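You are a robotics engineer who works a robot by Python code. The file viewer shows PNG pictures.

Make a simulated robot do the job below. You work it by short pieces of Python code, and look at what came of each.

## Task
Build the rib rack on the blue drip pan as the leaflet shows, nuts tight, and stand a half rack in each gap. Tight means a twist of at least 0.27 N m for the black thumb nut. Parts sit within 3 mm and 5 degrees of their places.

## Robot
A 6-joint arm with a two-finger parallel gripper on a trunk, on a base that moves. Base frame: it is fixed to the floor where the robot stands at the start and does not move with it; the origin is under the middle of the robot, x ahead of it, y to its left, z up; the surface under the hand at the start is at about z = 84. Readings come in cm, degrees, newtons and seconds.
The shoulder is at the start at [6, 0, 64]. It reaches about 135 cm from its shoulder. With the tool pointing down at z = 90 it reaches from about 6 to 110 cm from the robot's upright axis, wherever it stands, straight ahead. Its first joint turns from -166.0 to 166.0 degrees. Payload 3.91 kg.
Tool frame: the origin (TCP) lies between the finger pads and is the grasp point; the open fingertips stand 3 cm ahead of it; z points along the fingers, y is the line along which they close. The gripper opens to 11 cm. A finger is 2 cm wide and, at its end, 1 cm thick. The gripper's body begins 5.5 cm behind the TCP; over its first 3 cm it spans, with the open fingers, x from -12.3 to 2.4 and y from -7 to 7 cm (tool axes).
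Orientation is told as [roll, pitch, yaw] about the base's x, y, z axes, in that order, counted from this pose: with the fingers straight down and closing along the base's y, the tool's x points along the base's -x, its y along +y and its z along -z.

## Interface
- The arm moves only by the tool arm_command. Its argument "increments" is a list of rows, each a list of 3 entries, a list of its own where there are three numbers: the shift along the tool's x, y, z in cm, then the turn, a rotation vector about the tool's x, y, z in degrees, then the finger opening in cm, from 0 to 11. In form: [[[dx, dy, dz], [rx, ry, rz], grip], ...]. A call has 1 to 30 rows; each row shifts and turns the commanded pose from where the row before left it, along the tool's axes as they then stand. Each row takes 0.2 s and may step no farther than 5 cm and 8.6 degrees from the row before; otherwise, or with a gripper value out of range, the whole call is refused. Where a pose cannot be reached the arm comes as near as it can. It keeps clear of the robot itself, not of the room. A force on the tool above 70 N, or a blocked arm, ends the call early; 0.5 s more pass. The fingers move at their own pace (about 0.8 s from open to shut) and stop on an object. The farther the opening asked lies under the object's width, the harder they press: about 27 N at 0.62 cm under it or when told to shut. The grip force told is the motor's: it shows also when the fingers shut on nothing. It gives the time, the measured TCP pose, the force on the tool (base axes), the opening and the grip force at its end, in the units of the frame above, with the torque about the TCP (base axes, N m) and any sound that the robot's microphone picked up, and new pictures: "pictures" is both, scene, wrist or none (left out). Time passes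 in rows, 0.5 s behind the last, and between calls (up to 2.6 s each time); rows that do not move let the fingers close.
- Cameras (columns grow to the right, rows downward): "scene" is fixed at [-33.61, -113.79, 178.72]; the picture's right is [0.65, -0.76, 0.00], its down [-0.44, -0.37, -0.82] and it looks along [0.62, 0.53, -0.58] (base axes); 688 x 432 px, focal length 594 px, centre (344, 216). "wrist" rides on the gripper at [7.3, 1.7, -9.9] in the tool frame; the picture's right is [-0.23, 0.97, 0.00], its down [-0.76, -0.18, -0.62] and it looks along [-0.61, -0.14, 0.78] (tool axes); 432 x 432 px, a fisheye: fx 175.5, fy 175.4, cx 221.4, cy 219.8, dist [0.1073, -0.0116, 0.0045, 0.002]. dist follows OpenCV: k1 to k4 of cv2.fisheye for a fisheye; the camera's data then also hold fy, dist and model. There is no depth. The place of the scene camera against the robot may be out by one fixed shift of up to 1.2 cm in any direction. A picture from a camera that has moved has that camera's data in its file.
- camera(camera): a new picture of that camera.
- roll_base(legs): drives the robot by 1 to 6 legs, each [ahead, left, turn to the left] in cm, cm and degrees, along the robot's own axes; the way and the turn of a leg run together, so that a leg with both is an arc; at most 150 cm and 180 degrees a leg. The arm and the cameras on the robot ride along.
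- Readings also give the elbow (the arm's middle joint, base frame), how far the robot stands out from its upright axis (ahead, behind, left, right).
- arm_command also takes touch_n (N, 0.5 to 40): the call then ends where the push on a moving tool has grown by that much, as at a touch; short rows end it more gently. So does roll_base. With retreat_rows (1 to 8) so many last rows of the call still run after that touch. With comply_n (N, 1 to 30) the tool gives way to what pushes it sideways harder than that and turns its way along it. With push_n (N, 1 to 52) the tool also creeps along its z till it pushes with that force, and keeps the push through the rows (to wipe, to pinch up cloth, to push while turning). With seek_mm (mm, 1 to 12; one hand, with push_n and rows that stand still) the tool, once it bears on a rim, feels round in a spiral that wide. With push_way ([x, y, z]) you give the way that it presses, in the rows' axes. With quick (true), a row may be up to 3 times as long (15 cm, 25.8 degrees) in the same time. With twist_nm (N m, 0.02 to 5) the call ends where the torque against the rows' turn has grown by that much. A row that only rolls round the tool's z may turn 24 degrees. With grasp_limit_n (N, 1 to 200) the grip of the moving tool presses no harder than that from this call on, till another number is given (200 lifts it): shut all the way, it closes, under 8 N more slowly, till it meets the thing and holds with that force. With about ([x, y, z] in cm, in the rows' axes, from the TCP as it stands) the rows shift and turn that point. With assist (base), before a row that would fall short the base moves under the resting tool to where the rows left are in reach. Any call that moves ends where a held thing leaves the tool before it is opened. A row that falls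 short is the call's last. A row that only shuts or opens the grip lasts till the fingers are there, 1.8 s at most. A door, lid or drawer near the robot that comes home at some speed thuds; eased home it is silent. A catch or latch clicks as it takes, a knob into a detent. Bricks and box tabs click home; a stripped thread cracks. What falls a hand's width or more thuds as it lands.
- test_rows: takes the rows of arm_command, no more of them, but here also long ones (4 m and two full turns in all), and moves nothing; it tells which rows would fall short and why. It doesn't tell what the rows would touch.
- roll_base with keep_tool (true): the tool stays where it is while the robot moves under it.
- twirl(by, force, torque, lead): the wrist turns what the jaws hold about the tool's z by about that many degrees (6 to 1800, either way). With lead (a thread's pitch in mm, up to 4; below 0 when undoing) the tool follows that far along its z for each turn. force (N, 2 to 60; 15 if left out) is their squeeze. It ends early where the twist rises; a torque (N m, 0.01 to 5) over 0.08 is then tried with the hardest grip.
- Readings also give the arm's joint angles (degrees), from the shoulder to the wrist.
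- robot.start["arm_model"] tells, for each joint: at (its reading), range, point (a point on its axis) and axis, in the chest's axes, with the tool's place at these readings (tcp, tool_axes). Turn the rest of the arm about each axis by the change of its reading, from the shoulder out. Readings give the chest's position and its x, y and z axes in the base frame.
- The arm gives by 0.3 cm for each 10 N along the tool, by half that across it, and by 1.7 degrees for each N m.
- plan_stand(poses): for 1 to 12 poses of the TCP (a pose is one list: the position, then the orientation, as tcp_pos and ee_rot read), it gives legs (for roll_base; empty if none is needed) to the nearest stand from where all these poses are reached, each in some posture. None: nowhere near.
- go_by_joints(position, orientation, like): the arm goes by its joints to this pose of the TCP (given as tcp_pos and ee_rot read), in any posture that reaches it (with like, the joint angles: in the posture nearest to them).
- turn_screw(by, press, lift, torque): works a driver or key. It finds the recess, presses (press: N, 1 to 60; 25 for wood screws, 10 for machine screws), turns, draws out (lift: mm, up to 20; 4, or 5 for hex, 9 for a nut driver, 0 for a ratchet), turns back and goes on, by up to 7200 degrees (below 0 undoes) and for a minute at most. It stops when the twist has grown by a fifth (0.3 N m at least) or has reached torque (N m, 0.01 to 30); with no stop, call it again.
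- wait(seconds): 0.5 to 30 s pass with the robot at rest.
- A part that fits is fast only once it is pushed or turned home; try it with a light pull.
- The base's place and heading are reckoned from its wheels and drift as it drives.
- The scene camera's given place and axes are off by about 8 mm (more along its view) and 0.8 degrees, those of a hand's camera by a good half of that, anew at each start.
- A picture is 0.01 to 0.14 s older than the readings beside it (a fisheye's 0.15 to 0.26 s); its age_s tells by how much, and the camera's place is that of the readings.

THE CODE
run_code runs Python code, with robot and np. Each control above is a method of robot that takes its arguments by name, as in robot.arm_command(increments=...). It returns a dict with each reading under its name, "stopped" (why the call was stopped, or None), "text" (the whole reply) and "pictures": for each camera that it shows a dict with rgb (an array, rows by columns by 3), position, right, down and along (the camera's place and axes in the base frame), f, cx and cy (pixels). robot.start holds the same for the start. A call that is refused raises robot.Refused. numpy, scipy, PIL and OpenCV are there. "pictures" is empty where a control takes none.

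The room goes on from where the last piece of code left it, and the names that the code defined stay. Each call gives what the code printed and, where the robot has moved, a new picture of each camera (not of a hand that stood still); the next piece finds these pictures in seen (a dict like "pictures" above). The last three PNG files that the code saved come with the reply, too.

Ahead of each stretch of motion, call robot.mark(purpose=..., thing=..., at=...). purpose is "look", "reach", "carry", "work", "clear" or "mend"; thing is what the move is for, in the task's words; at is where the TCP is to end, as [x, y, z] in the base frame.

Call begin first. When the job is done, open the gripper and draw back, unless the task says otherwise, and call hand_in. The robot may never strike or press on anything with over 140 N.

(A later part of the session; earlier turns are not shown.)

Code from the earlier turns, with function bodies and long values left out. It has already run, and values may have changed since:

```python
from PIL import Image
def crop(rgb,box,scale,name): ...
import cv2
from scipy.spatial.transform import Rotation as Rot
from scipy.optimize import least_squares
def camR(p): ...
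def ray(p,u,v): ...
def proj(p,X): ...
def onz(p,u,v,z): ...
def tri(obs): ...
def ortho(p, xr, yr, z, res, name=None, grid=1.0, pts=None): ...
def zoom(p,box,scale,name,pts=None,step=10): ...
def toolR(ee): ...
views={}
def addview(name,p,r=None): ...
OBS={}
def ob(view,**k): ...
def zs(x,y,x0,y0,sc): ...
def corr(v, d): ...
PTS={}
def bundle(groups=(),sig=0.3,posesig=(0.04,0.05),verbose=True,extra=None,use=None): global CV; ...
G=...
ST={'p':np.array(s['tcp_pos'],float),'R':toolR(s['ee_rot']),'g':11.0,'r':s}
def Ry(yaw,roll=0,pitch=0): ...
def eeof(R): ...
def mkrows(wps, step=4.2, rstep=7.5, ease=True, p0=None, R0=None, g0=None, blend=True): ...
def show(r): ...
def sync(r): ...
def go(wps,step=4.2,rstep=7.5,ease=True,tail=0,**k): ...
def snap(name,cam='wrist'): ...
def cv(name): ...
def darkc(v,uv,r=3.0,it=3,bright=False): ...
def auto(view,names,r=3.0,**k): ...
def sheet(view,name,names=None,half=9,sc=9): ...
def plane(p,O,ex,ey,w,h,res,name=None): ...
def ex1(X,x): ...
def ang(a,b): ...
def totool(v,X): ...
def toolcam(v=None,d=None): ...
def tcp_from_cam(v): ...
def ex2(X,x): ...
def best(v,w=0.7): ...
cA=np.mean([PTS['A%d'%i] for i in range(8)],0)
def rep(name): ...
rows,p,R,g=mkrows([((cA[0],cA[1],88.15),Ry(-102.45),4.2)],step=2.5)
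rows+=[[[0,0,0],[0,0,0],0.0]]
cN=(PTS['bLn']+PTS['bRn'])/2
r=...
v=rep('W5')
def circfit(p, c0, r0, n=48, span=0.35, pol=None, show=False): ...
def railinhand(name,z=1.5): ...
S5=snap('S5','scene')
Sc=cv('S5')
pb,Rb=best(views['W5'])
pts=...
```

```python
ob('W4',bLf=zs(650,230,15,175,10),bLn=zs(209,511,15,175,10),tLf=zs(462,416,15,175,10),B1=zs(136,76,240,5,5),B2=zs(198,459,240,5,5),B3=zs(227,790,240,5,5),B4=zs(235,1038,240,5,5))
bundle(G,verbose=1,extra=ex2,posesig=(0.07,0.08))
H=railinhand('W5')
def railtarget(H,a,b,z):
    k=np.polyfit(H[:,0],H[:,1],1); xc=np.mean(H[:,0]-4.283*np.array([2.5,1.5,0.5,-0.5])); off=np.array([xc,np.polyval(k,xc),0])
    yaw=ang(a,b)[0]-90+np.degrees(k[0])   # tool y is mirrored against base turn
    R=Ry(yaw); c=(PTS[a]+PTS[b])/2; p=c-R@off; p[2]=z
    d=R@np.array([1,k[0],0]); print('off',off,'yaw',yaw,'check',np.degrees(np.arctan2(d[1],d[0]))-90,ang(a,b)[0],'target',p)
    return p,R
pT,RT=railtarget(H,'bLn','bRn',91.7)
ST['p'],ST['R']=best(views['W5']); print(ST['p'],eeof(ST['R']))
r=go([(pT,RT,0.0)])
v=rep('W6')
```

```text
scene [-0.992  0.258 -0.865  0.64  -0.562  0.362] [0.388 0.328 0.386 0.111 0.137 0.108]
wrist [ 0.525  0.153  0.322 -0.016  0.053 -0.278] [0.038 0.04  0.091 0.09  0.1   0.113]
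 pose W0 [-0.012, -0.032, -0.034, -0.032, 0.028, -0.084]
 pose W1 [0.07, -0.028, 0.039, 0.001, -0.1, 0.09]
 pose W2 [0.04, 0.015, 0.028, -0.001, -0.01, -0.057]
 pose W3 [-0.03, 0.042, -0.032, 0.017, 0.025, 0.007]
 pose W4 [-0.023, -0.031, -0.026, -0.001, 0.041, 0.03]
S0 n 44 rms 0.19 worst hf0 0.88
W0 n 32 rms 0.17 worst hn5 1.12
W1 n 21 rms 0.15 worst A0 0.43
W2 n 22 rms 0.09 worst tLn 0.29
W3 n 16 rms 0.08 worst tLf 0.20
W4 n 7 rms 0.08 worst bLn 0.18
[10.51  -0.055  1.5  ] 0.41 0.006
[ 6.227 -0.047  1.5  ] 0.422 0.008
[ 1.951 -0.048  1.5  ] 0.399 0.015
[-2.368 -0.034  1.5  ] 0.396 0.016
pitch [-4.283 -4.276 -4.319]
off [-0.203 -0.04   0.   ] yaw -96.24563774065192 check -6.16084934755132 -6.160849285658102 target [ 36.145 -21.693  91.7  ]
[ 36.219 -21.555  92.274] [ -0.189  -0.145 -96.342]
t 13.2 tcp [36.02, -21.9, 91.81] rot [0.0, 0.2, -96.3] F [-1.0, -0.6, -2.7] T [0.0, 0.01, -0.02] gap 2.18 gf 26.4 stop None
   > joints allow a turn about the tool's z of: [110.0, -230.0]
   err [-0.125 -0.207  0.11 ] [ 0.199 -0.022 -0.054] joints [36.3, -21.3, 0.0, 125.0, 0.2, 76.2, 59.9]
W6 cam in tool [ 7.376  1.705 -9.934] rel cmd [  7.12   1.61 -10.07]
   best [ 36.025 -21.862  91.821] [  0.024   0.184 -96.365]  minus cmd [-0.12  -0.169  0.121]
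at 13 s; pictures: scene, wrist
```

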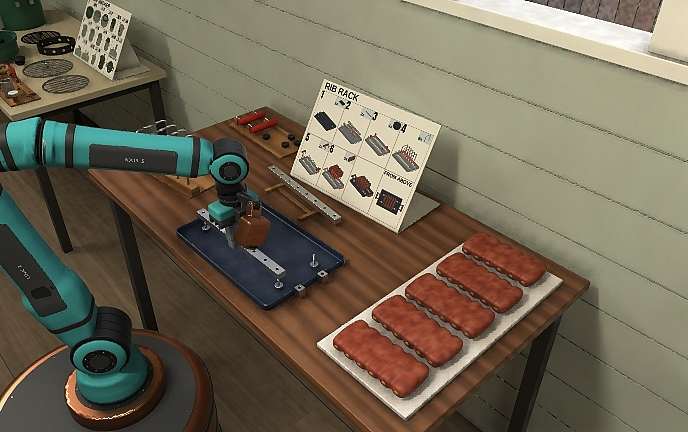

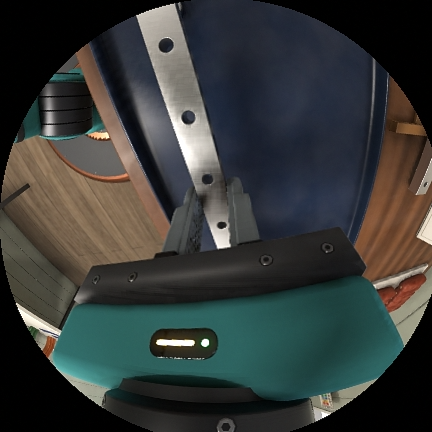

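```python
S6=snap('S6','scene'); Sc=cv('S6')
for nm,sn in(('W5','S5'),('W6','S6')):
    pb,Rb=best(views[nm]); c=cv(sn)
    for x in(15.12,-15.12,-10.71,-6.42):
        X=pb+Rb@np.array([x-0.2,-0.04,1.5]); u0=proj(c,X); u=darkc(c,u0,2.0)
        print(nm,x,X,u,u-u0)
print(PTS['tLn'],PTS['tRn'])
for n in['A0','A7','A6','A5','B7','kRn','kLn']:
    c=cv('S0'); u0=proj(c,PTS[n]); print(n,darkc(c,u0,2.0)-u0)
a=ortho(cv('W5'),(44,66),(-34,-16),85,30);b=ortho(cv('W6'),(44,66),(-34,-16),85,30)
Image.fromarray(np.hstack([a,b])).save('a.png')
for n in('W5','W6'):
    c=cv(n); u0=proj(c,PTS['B7']); u=darkc(c,u0,2.5); print(n,u-u0,onz(c,*u,86.52))
ga,gb=[cv2.cvtColor(i,cv2.COLOR_RGB2GRAY).astype(np.float32) for i in(a,b)]
zoom(views['W6'],(150,0,210,40),12,'b.png',pts=[proj(cv('W6'),PTS['bLn']+[0.9*np.cos(t),0.9*np.sin(t),0]) for t in np.linspace(0,6.28,24)])
```

```text
W5 15.12 [37.822 -6.725 90.736] [202.793 210.055] [-0.144  0.217]
W5 -15.12 [ 34.481 -36.78   90.813] [276.479 265.543] [-0.102 -0.437]
W5 -10.71 [ 34.968 -32.397  90.802] [264.596 256.499] [-0.066 -0.395]
W5 -6.42 [ 35.442 -28.133  90.791] [253.385 248.186] [-0.105 -0.191]
W6 15.12 [37.64  -7.025 90.369] [202.978 212.021] [-0.335  0.264]
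W6 -15.12 [ 34.288 -37.078  90.272] [276.628 268.6  ] [-0.407 -0.177]
W6 -10.71 [ 34.777 -32.695  90.286] [264.822 259.428] [-0.288 -0.126]
W6 -6.42 [ 35.252 -28.432  90.3  ] [253.512 249.902] [-0.417 -1.003]
[37.702 -6.851 88.212] [ 34.461 -36.941  88.212]
A0 [-0.395  0.207]
A7 [0.032 0.098]
A6 [0.054 0.065]
A5 [0.091 0.067]
B7 [0.002 0.115]
kRn [-0.243  0.032]
kLn [0.006 0.102]
W5 [-0.2   -0.482] [ 62.431 -29.752  86.52 ]
W6 [-0.684  1.023] [ 62.422 -29.987  86.52 ]
at 13 s; pictures: a.png, b.png
```

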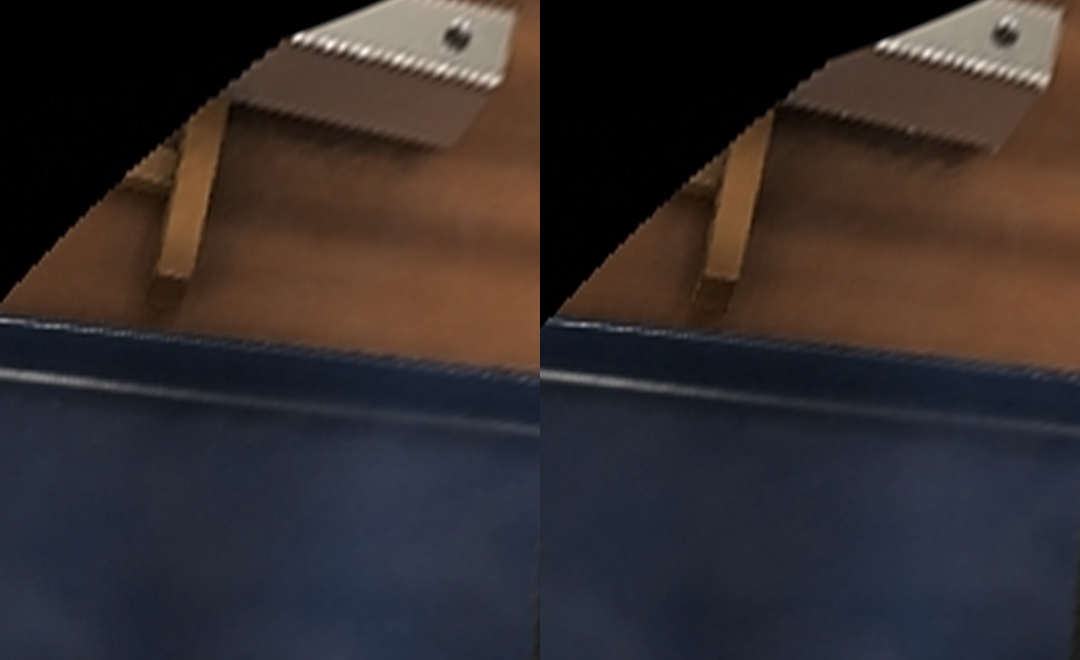

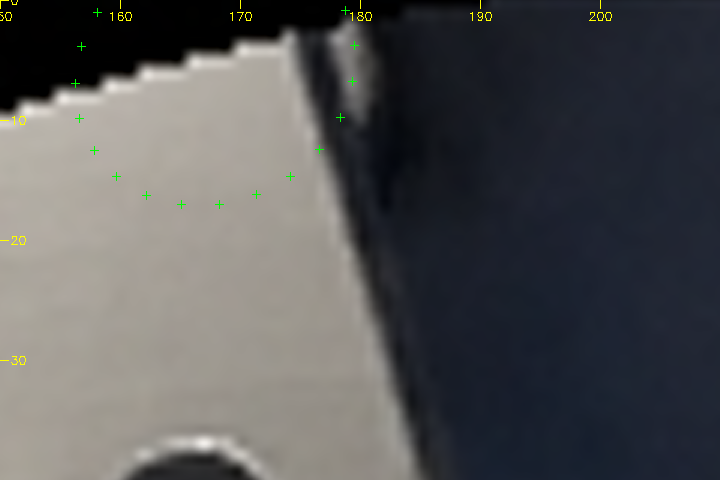

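```python
def fuse(v,K=0.4,Kr=0.3):
    p,R=best(v); ST['p']=ST['p']+K*(p-ST['p'])
    ST['R']=Rot.from_rotvec(Kr*Rot.from_matrix(R@ST['R'].T).as_rotvec()).as_matrix()@ST['R']
    print('   fused',ST['p'],eeof(ST['R']))
ST['p']=np.array([36.07,-21.78,91.78]); ST['R']=toolR([0.05,0.1,-96.28])
r=go([((pT[0],pT[1],91.45),RT,0.0),((pT[0],pT[1],88.1),RT,0.0)],step=0.4,ease=False,touch_n=5)
v=rep('W7')
```

```text
t 16.0 tcp [36.03, -22.01, 88.49] rot [0.1, 0.2, -96.2] F [3.0, -0.4, -3.5] T [0.03, -0.04, 0.12] gap 2.18 gf 26.9 stop stopped in row 10: the force on the tool changed by as much as was asked; the commanded pose now lies on the row's line, as far along as the tool got
   > joints allow a turn about the tool's z of: [110.0, -230.0]
   > stopped in row 10: the force on the tool changed by as much as was asked; the commanded pose now lies on the row's line, as far along as the tool got
W7 cam in tool [ 7.383  1.643 -9.951] rel cmd [ 7.383  1.643 -9.951]
   best [ 35.996 -21.958  88.509] [  0.138   0.223 -96.251]  minus cmd [-0.034  0.052  0.019]
at 16 s; pictures: scene, wrist
```

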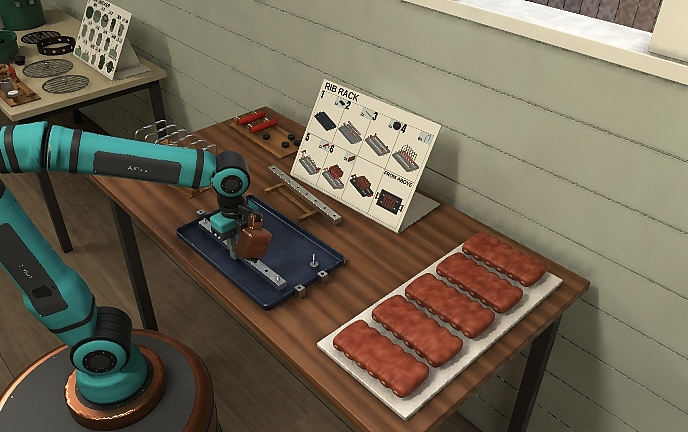

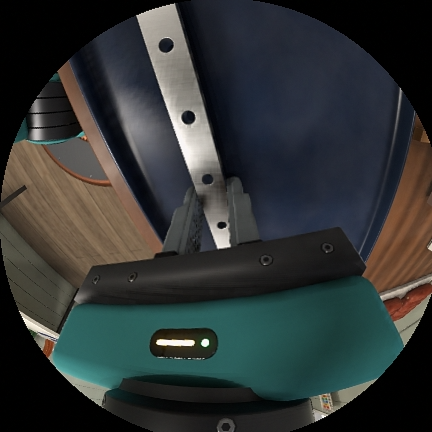

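```python
S7=snap('S7','scene'); Sc=cv('S7')
zoom(S7,(185,195,300,300),10,'a.png',pts=[proj(Sc,PTS[n]) for n in('tLn','tRn')])
```

```text
at 16 s; pictures: a.png
```

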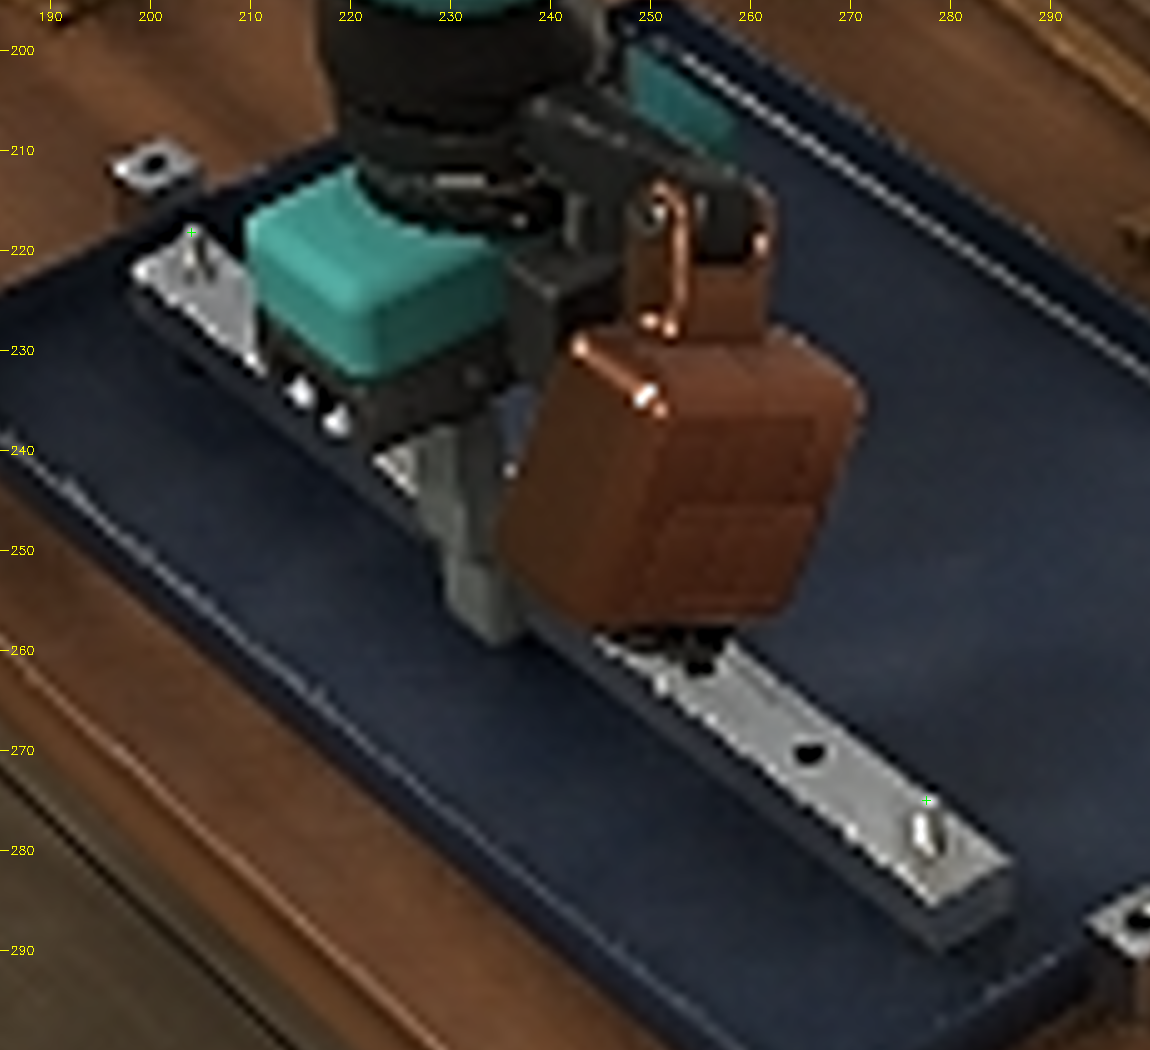

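```python
ST['p'],ST['R']=best(views['W7'])
r=go([(ST['p']+[0.13,0.08,-0.2],None,0.0)],tail=2)
v=rep('W8')
```

```text
t 16.7 tcp [36.14, -21.78, 88.51] rot [0.0, 0.0, -96.4] F [-3.2, -0.2, 4.5] T [0.04, 0.04, 0.04] gap 2.18 gf 27.2 stop None
   > mean force: [-1.09, -0.48, 3.3]
   > joints allow a turn about the tool's z of: [110.0, -230.0]
   err [0.014 0.098 0.201] [-0.206  0.162 -0.149] joints [36.0, -20.5, 0.0, 128.1, 0.1, 72.4, 60.2]
W8 cam in tool [ 7.456  1.699 -9.76 ] rel cmd [ 7.589  1.746 -9.927]
   best [ 36.152 -21.684  88.397] [ -0.006   0.017 -96.379]  minus cmd [0.026 0.194 0.087]
at 17 s; pictures: scene, wrist
```

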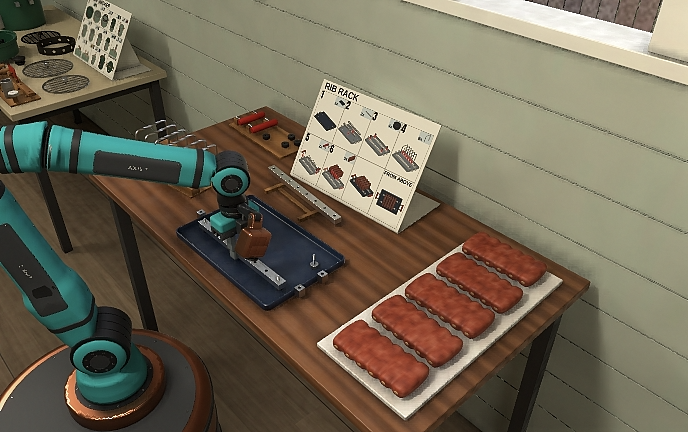

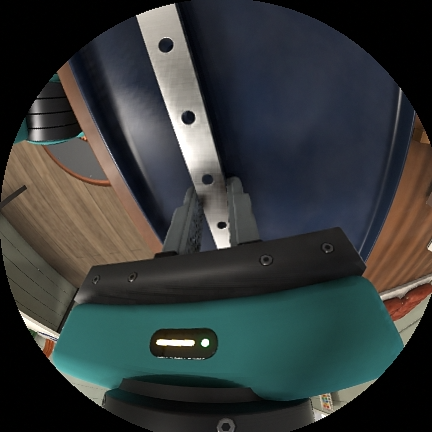

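```python
def grip(g,n=1,**k):
    r=robot.arm_command(increments=[[[0,0,0],[0,0,0],g]]*n,**k); show(r); ST['g']=g; ST['r']=r; return r
def go2(pre,wps,step=4.2,rstep=7.5,post=(),**k):
    # pre: grip values (rows at rest) before the path; post: after it
    g0=pre[-1] if pre else ST['g']
    rows,p,R,g=mkrows(wps,step,rstep,True,g0=g0)
    rows=[[[0,0,0],[0,0,0],x] for x in pre]+rows+[[[0,0,0],[0,0,0],x] for x in post]
    assert len(rows)<=30,len(rows)
    r=robot.arm_command(increments=rows,**k); show(r); ST['g']=rows[-1][2]; ST['r']=r
    if r['stopped']: sync(r)
    else: ST['p'],ST['R']=p,R
    return r
robot.mark(purpose='clear',thing='near rail',at=[36.15,-21.75,93.5])
grip(4.2)
robot.mark(purpose='reach',thing='far rail',at=[65.8,-15.0,88.1])
cB=np.mean([PTS['B%d'%i] for i in range(8)],0); print(cB,ang('B0','B7'))
ST['p']=np.array([36.14,-21.8,88.33]); ST['R']=toolR([0.05,0.1,-96.3])
r=go([((36.2,-21.8,91.3),None,4.2),((40,-21,94),Ry(-97),4.2),((62,-15.8,94.5),Ry(-102),4.2),((cB[0],cB[1],92.5),Ry(-102.4),4.2)])
v=rep('W9'); fuse(v,0.6,0.5)
zoom(v,(20,0,432,300),3,'a.png',step=20,pts=[proj(cv('W9'),PTS[n]) for n in PTS])
```

```text
t 18.0 tcp [36.22, -21.94, 88.45] rot [0.0, 0.1, -96.3] F [0.2, 0.9, -1.2] T [0.0, -0.01, -0.01] gap 4.17 gf 0.2 stop None
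   > mean force: [0.17, -0.04, -0.41]
   > joints allow a turn about the tool's z of: [110.0, -230.0]
[ 65.783 -15.08   86.512] (np.float64(-12.393244686027401), np.float64(30.27273506621569))
t 20.5 tcp [65.49, -14.89, 92.94] rot [0.0, -0.2, -102.2] F [0.8, 0.3, 0.3] T [0.02, 0.02, -0.01] gap 4.17 gf 0.1 stop None
   > joints allow a turn about the tool's z of: [80.0, -260.0]
   err [-0.293  0.19   0.44 ] [-0.195  0.043  0.2  ] joints [14.1, 2.2, 0.0, 102.6, -0.1, 75.0, 88.0]
W9 cam in tool [ 7.276  1.775 -9.785] rel cmd [  7.439   1.423 -10.2  ]
   best [ 65.535 -14.922  92.839] [  -0.015   -0.124 -102.204]  minus cmd [-0.248  0.158  0.339]
   fused [ 65.634 -14.985  92.704] [  -0.007   -0.062 -102.302]
at 20 s; pictures: scene, wrist, a.png
```

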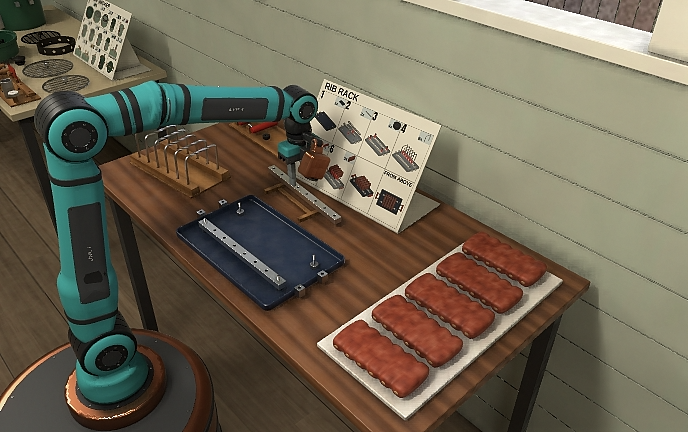

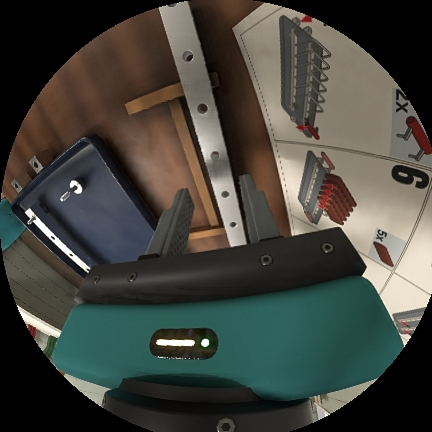

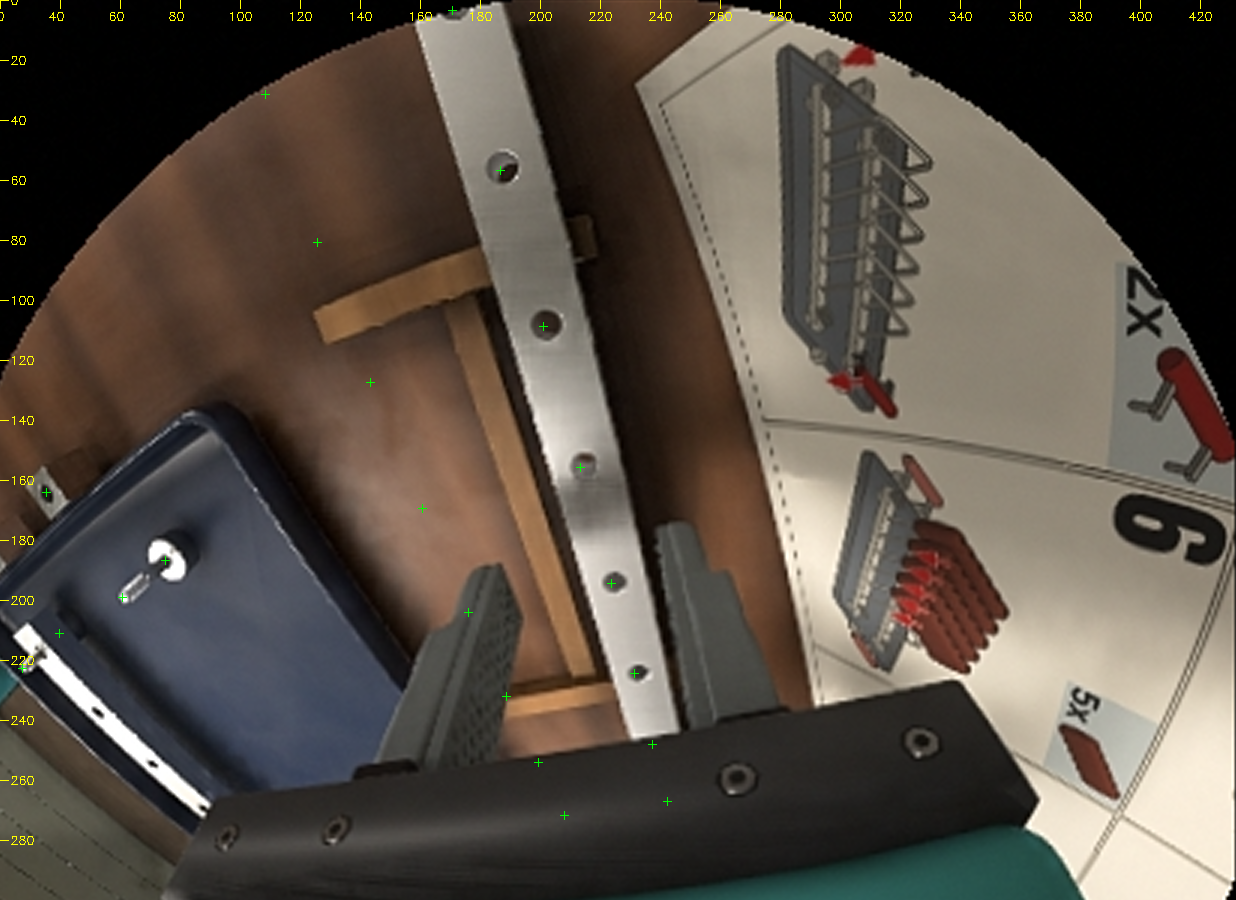

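```python
def circob(view,names,r0,pol=1,span=0.35):
    c=cv(view)
    for n in names:
        X,rr,e=circfit(c,PTS[n],r0,pol=pol,span=span); OBS[(view,n)]=proj(c,X); print(n,X-PTS[n],round(rr,3),round(e,3))
def locate(view,sp=0.12,sr=0.12,sig=0.3):
    v=views[view]; ns=[n for a,n in OBS if a==view and n in PTS]
    X=np.array([PTS[n] for n in ns]); U=np.array([OBS[(view,n)] for n in ns])
    p0,R0=best(v); tc=toolcam(v)
    def f(x):
        R=Rot.from_rotvec(np.radians(x[3:])).as_matrix()@R0
        return np.concatenate([(proj(tc,(X-p0-x[:3])@R)-U).ravel()/sig,x[:3]/sp,x[3:]/sr])
    so=least_squares(f,np.zeros(6),loss='soft_l1',f_scale=2); x=so.x
    R=Rot.from_rotvec(np.radians(x[3:])).as_matrix()@R0
    print('locate',p0+x[:3],eeof(R),'d',x,'rms',np.sqrt(np.mean((so.fun[:-6]*sig)**2)))
    v['pose']=(p0+x[:3],R)
    return p0+x[:3],R
circob('W9',['B1','B2','B3','B4','B5'],0.41); circob('W9',['bLf'],0.95,pol=-1,span=0.25)
pl,Rl=locate('W9')
ST['p']=0.3*ST['p']+0.7*pl
r=go2([],[((cB[0],cB[1],88.1),Ry(-102.4),4.2)],step=2.5,post=[0.0])
v=rep('W10')
H=railinhand('W10')
```

```text
B1 [0.064 0.059 0.   ] 0.412 0.008
B2 [0.089 0.001 0.   ] 0.42 0.014
B3 [ 0.089 -0.009  0.   ] 0.415 0.019
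B4 [ 0.088 -0.01   0.   ] 0.402 0.017
B5 [ 0.131 -0.024  0.   ] 0.381 0.032
bLf [ 0.028 -0.05   0.   ] 0.974 0.025
locate [ 65.453 -14.921  92.736] [  -0.035   -0.153 -102.349] d [-0.081  0.001 -0.103 -0.024  0.026 -0.144] rms 0.13837908847778846
t 21.9 tcp [65.89, -15.06, 88.01] rot [-0.1, 0.1, -102.0] F [0.0, -0.3, 0.7] T [0.0, -0.01, 0.05] gap 2.17 gf 27.3 stop None
   > joints allow a turn about the tool's z of: [80.0, -260.0]
W10 cam in tool [ 7.338  1.719 -9.75 ] rel cmd [ 7.376  1.785 -9.67 ]
   best [ 65.908 -15.048  87.889] [  -0.053    0.115 -102.039]  minus cmd [ 0.125  0.032 -0.211]
[10.636 -0.017  1.5  ] 0.418 0.011
[ 6.276 -0.039  1.5  ] 0.424 0.011
[ 1.959 -0.059  1.5  ] 0.414 0.013
[-2.411 -0.08   1.5  ] 0.41 0.017
pitch [-4.36  -4.317 -4.37 ]
at 22 s; pictures: scene, wrist
```

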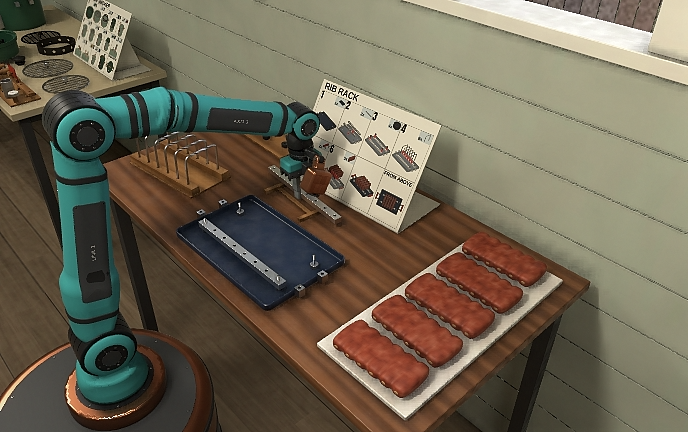

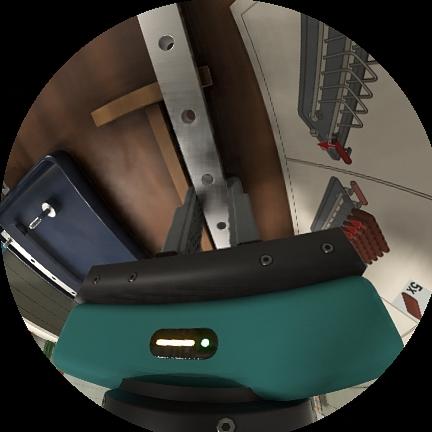

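```python
robot.mark(purpose='carry',thing='far rail',at=[47.05,-22.9,88.25])
ST['p']=np.array([65.86,-15.06,87.88]); ST['R']=toolR([-0.03,0.05,-102.2])
H=railinhand('W10',1.33)
pT,RT=railtarget(H,'bLf','bRf',92.0)
r=go([((65.6,-15.15,91.0),None,0.0),((62,-16.5,93.4),Ry(-101.3),0.0),((50,-21.8,93.4),Ry(-97),0.0),(pT,RT,0.0)],step=3.2,tail=2)
v=rep('W11'); H=railinhand('W11',1.33)
S11=snap('S11','scene')
zoom(v,(20,0,432,300),3,'a.png',step=20,pts=[proj(cv('W11'),PTS[n]) for n in PTS])
```

```text
[10.58   0.015  1.33 ] 0.412 0.011
[ 6.287 -0.007  1.33 ] 0.418 0.011
[ 2.035 -0.024  1.33 ] 0.408 0.014
[-2.273 -0.049  1.33 ] 0.401 0.018
pitch [-4.293 -4.252 -4.307]
off [-0.126 -0.037  0.   ] yaw -95.88433184270446 check -6.162247376915133 -6.162249556511313 target [ 47.059 -22.948  92.   ]
t 24.3 tcp [47.22, -23.02, 91.87] rot [-0.1, 0.0, -96.3] F [-0.8, 0.6, -3.0] T [0.02, -0.04, 0.01] gap 2.18 gf 27.7 stop None
   > mean force: [-0.82, -0.65, -3.18]
   > joints allow a turn about the tool's z of: [100.0, -240.0]
   err [ 0.161 -0.072 -0.13 ] [ 0.011  0.099 -0.416] joints [29.2, -11.1, 0.0, 117.0, 0.0, 74.1, 67.0]
W11 cam in tool [ 7.413  1.7   -9.913] rel cmd [ 7.345  1.938 -9.78 ]
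   best [ 47.219 -22.957  91.868] [ -0.143  -0.026 -96.325]  minus cmd [ 0.16  -0.009 -0.132]
[10.579  0.016  1.33 ] 0.409 0.009
[ 6.29  -0.004  1.33 ] 0.421 0.01
[ 2.017 -0.031  1.33 ] 0.398 0.024
[-2.271 -0.051  1.33 ] 0.401 0.016
pitch [-4.289 -4.273 -4.288]
at 24 s; pictures: scene, wrist, a.png
```

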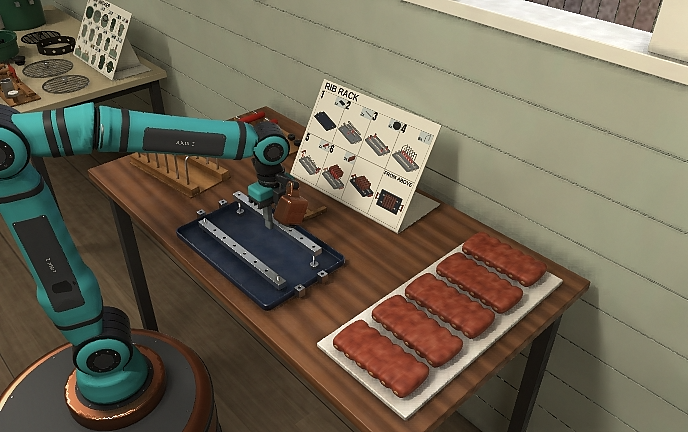

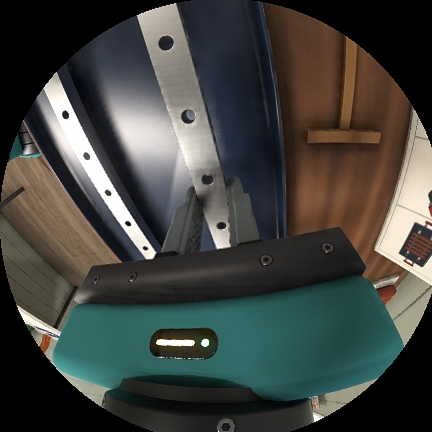

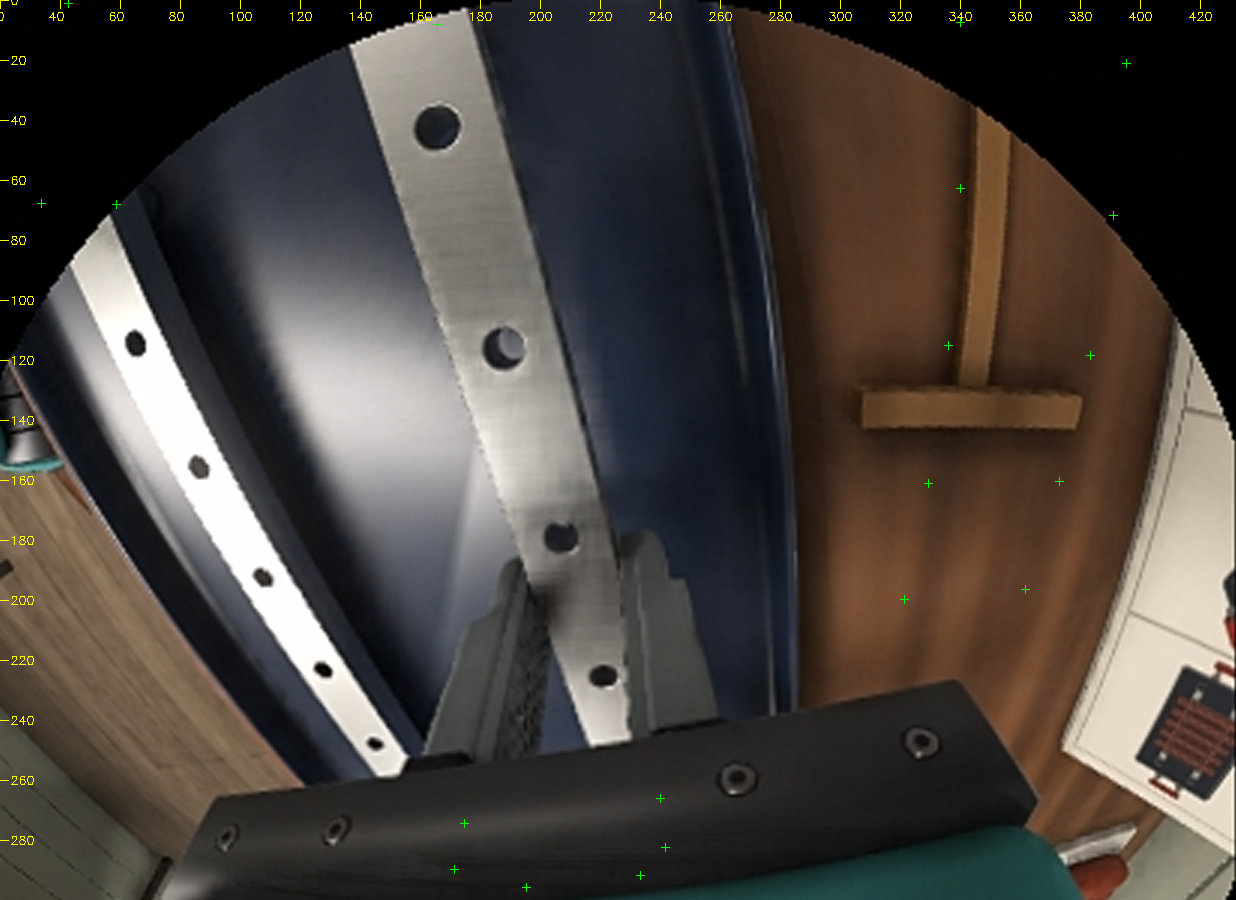

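```python
tc=toolcam(views['W11'])
us=[(65,114.3),(86.3,155.5),(107.7,192.3),(127.7,223),(145,248)]
for z in(4.8,4.94,5.1):
    Q=np.array([circfit(tc,onz(tc,*u,z),0.38,pol=1)[0] for u in us]); k=np.polyfit(Q[:,0],Q[:,1],1)
    print(z,Q[:,:2].T,'pitch',np.polyfit(range(5),Q[:,0],1),'ang',np.degrees(k[0]),'y0',k[1])
print('held ang',np.degrees(np.polyfit(H[:,0],H[:,1],1)[0]))
pb,Rb=best(views['W11']); c=cv('S11')
for x in(15.12,-15.12,-10.71,-6.42):
    X=pb+Rb@np.array([x-0.126,-0.037+0.005*x,1.33]); u0=proj(c,X); u=darkc(c,u0,2.0)
    print(x,X,u,u-u0)
print(PTS['tLf'],PTS['tRf'])
zoom(S11,(220,180,335,285),10,'a.png',pts=[proj(c,PTS[n]+[0,0,dz]) for n in('bLf','bRf') for dz in(0,2.88,5.2)])
```

```text
4.8 [[ 10.359   6.114   1.866  -2.387  -6.611]
 [-11.176 -11.17  -11.161 -11.144 -11.151]] pitch [-4.244 10.356] ang -0.10380061657711205 y0 -11.15709684668739
4.94 [[ 10.394   6.11    1.816  -2.481  -6.734]
 [-11.305 -11.298 -11.295 -11.273 -11.268]] pitch [-4.285 10.39 ] ang -0.13076467410887063 y0 -11.283545708667221
5.1 [[ 10.432   6.102   1.766  -2.58   -6.89 ]
 [-11.449 -11.441 -11.437 -11.419 -11.427]] pitch [-4.333 10.431] ang -0.08743070985836386 y0 -11.43187135327651
held ang 0.30553456848397587
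15.12 [48.906 -8.059 90.531] [238.568 194.259] [-0.467  0.027]
-15.12 [ 45.424 -38.098  90.545] [313.207 246.292] [-0.215 -0.058]
-10.71 [ 45.932 -33.717  90.543] [301.065 237.861] [-0.368 -0.089]
-6.42 [ 46.426 -29.456  90.541] [289.916 230.07 ] [-0.261  0.007]
[48.632 -8.025 88.214] [ 45.384 -38.116  88.214]
at 24 s; pictures: a.png
```

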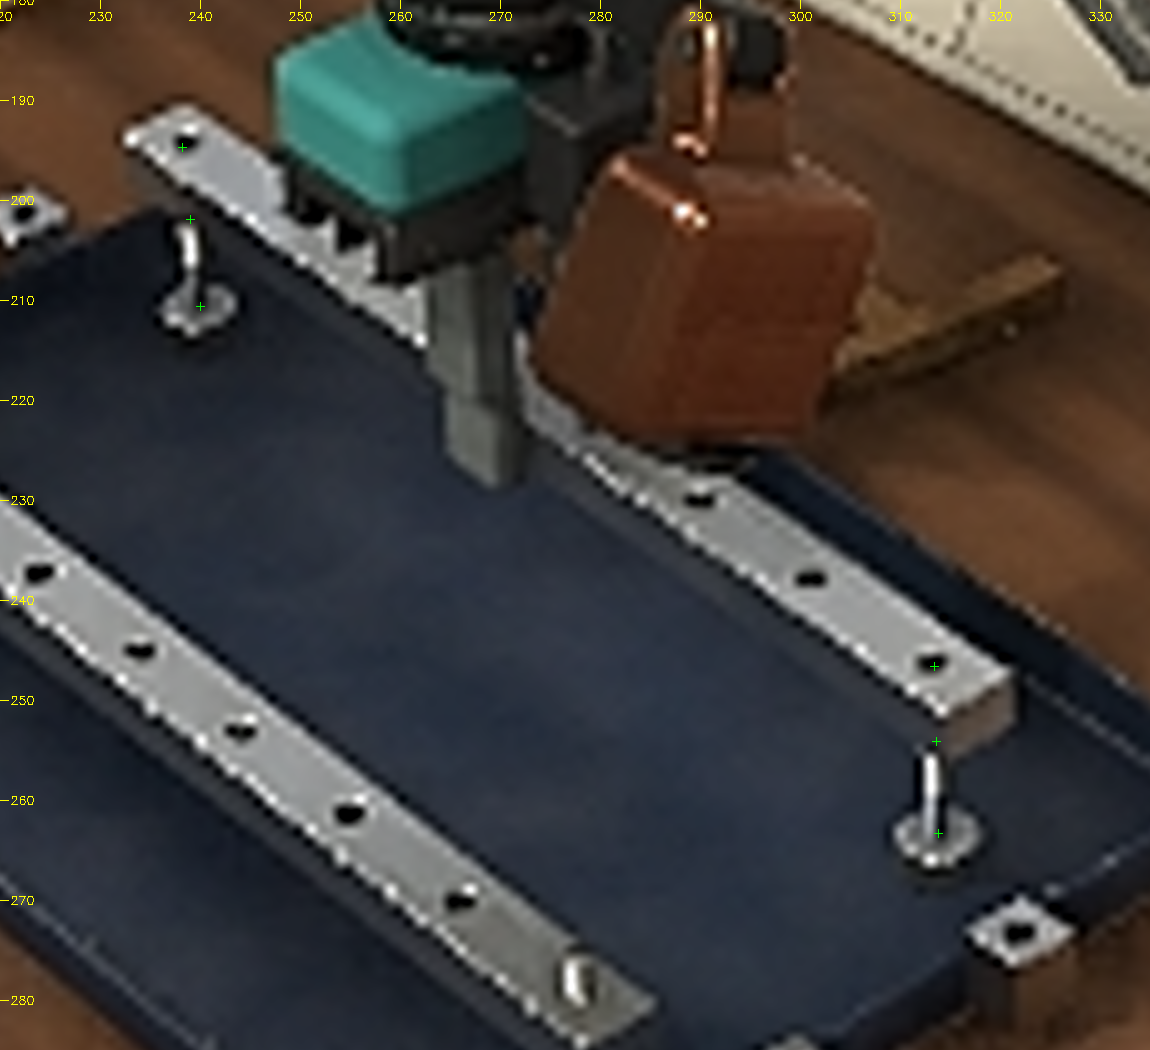

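```python
def shift(a,b,u,h=7):
    ga,gb=[cv2.cvtColor(views[n]['rgb'],cv2.COLOR_RGB2GRAY) for n in(a,b)]
    q,st,er=cv2.calcOpticalFlowPyrLK(ga,gb,np.float32([[u]]),None,winSize=(2*h+1,2*h+1),maxLevel=1,criteria=(3,50,1e-3))
    return q[0,0]-u
for n in('kRf','kRn','kLn','hn5'): print(n,shift('S0','S11',OBS[('S0',n)]))
ST['p']=np.array([47.25,-22.92,91.87]); ST['R']=toolR([-0.05,0,-96.3])
r=go([((pT[0],pT[1]-0.03,91.4),RT,0.0),((pT[0],pT[1]-0.03,87.9),RT,0.0)],step=0.3,ease=False,touch_n=5)
v=rep('W12')
S=snap('S12','scene'); c=cv('S12')
zoom(S,(220,180,335,285),10,'a.png',pts=[proj(c,PTS[n]) for n in('tLf','tRf')])
```

```text
kRf [0.003 0.002]
kRn [-0.034  0.035]
kLn [ 0.043 -0.157]
hn5 [-0.079  0.226]
t 26.8 tcp [47.01, -23.09, 89.91] rot [0.1, 0.0, -95.6] F [1.1, 0.6, -1.9] T [0.17, -0.04, -0.15] gap 2.18 gf 27.2 stop stopped in row 10: the force on the tool changed by as much as was asked; the commanded pose now lies on the row's line, as far along as the tool got
   > joints allow a turn about the tool's z of: [100.0, -230.0]
   > stopped in row 10: the force on the tool changed by as much as was asked; the commanded pose now lies on the row's line, as far along as the tool got
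W12 cam in tool [ 7.443  1.629 -9.837] rel cmd [ 7.443  1.629 -9.837]
   best [ 46.968 -23.004  89.855] [  0.126  -0.038 -95.633]  minus cmd [-0.042  0.086 -0.055]
at 27 s; pictures: scene, wrist, a.png
```

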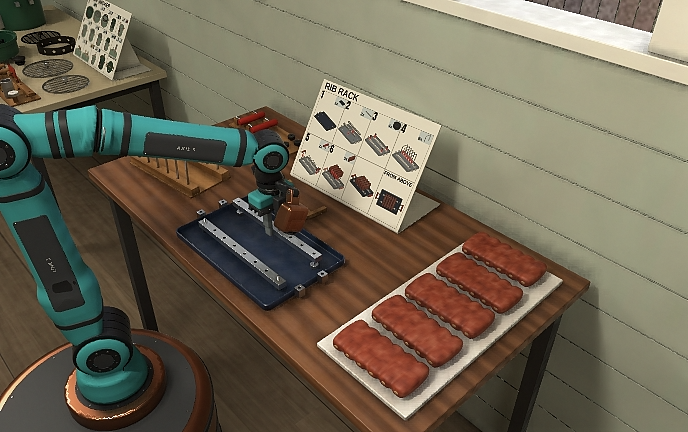

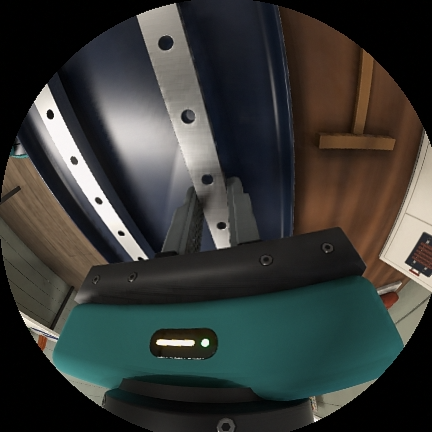

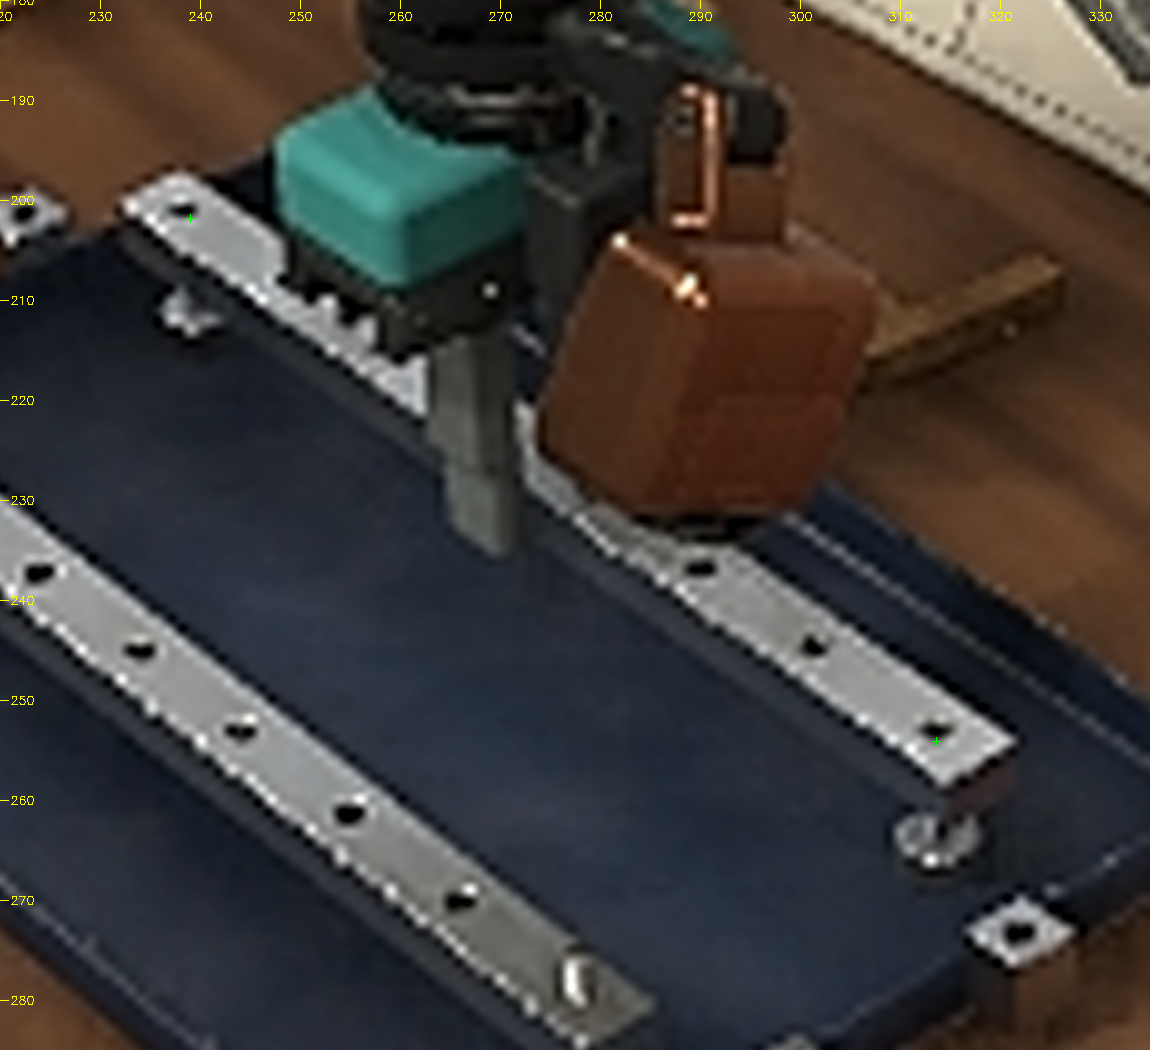

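```python
ST['p']=np.array([47.0,-23.02,89.87]); ST['R']=toolR([0.05,0,-95.68])
r=go([((47.03,-23.0,89.65),Ry(-95.92),0.0),((47.03,-23.0,88.0),Ry(-95.92),0.0)],step=0.25,ease=False,touch_n=8,tail=2)
v=rep('W13')
S=snap('S13','scene'); c=cv('S13')
zoom(S,(220,180,335,285),10,'a.png',pts=[proj(c,PTS[n]) for n in('tLf','tRf')])
```

```text
t 28.6 tcp [46.98, -22.93, 89.08] rot [0.0, 0.4, -95.8] F [-1.0, -1.2, -0.4] T [-0.09, 0.05, -0.2] gap 2.18 gf 26.7 stop stopped in row 6: the force on the tool changed by as much as was asked; the commanded pose now lies on the row's line, as far along as the tool got
   > joints allow a turn about the tool's z of: [100.0, -230.0]
   > stopped in row 6: the force on the tool changed by as much as was asked; the commanded pose now lies on the row's line, as far along as the tool got
W13 cam in tool [ 7.23   1.625 -9.91 ] rel cmd [ 7.23   1.625 -9.91 ]
   best [ 46.921 -22.997  89.08 ] [  0.006   0.318 -95.798]  minus cmd [-0.059 -0.067 -0.   ]
at 29 s; pictures: scene, wrist, a.png
```

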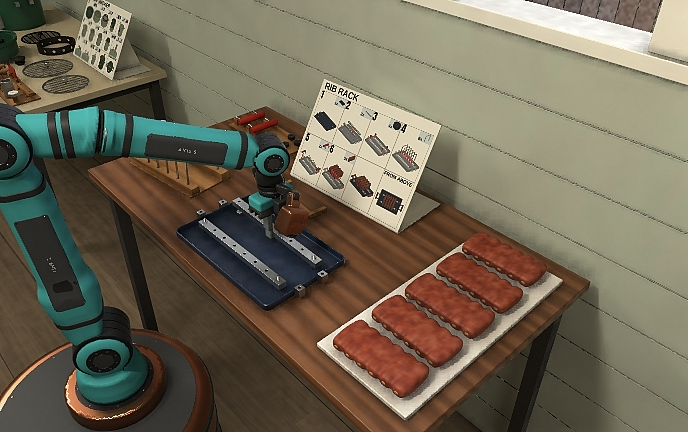

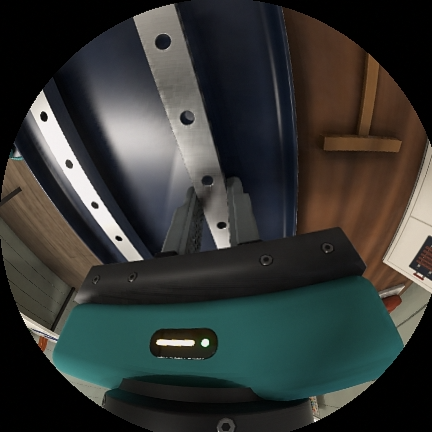

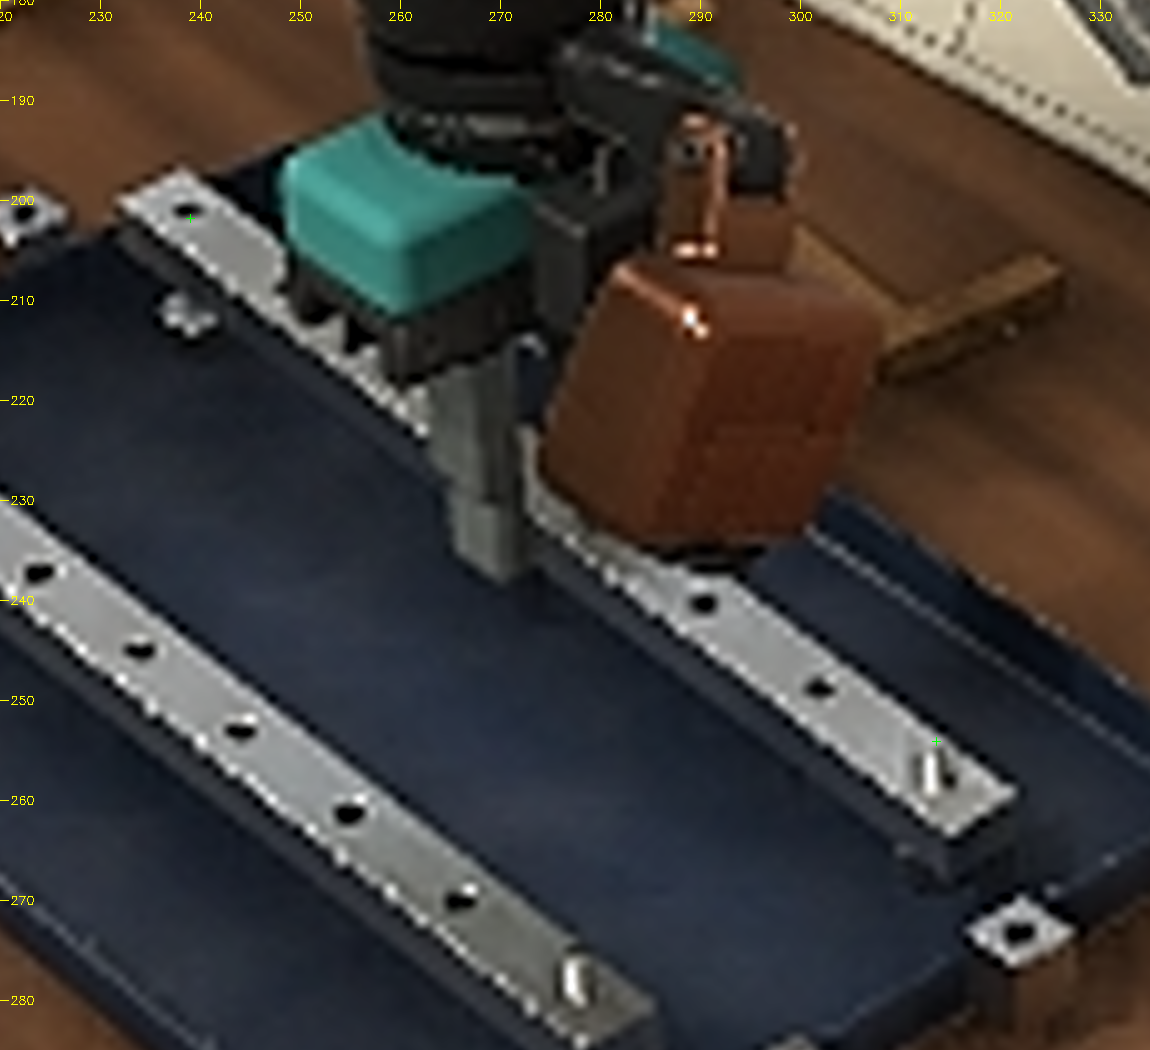

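```python
robot.mark(purpose='work',thing='far rail',at=[47.05,-23.0,88.25])
ST['p']=np.array([46.98,-22.99,89.08]); ST['R']=toolR([0.03,0.15,-95.85])
r=go([((47.05,-23.0,89.0),Ry(-96.15),0.0),((47.05,-23.0,88.7),Ry(-96.15),0.0)],step=0.15,ease=False,tail=3)
v=rep('W14')
S=snap('S14','scene'); c=cv('S14')
zoom(S,(220,180,335,285),10,'a.png',pts=[proj(c,PTS[n]) for n in('tLf','tRf')])
```

```text
t 29.9 tcp [46.99, -22.93, 89.07] rot [0.0, 0.1, -95.8] F [-3.2, -5.2, 8.1] T [0.16, 0.07, 0.1] gap 2.18 gf 26.8 stop None
   > mean force: [-3.49, -4.33, 7.99]
   > joints allow a turn about the tool's z of: [100.0, -240.0]
   err [-0.06  0.07  0.37] [ 0.099 -0.01   0.35 ] joints [29.4, -10.6, 0.0, 119.5, 0.1, 71.0, 66.4]
W14 cam in tool [ 7.192  1.864 -9.887] rel cmd [  7.25    1.753 -10.27 ]
   best [ 47.095 -23.035  89.05 ] [  0.021   0.059 -95.826]  minus cmd [ 0.045 -0.035  0.35 ]
at 30 s; pictures: scene, wrist, a.png
```

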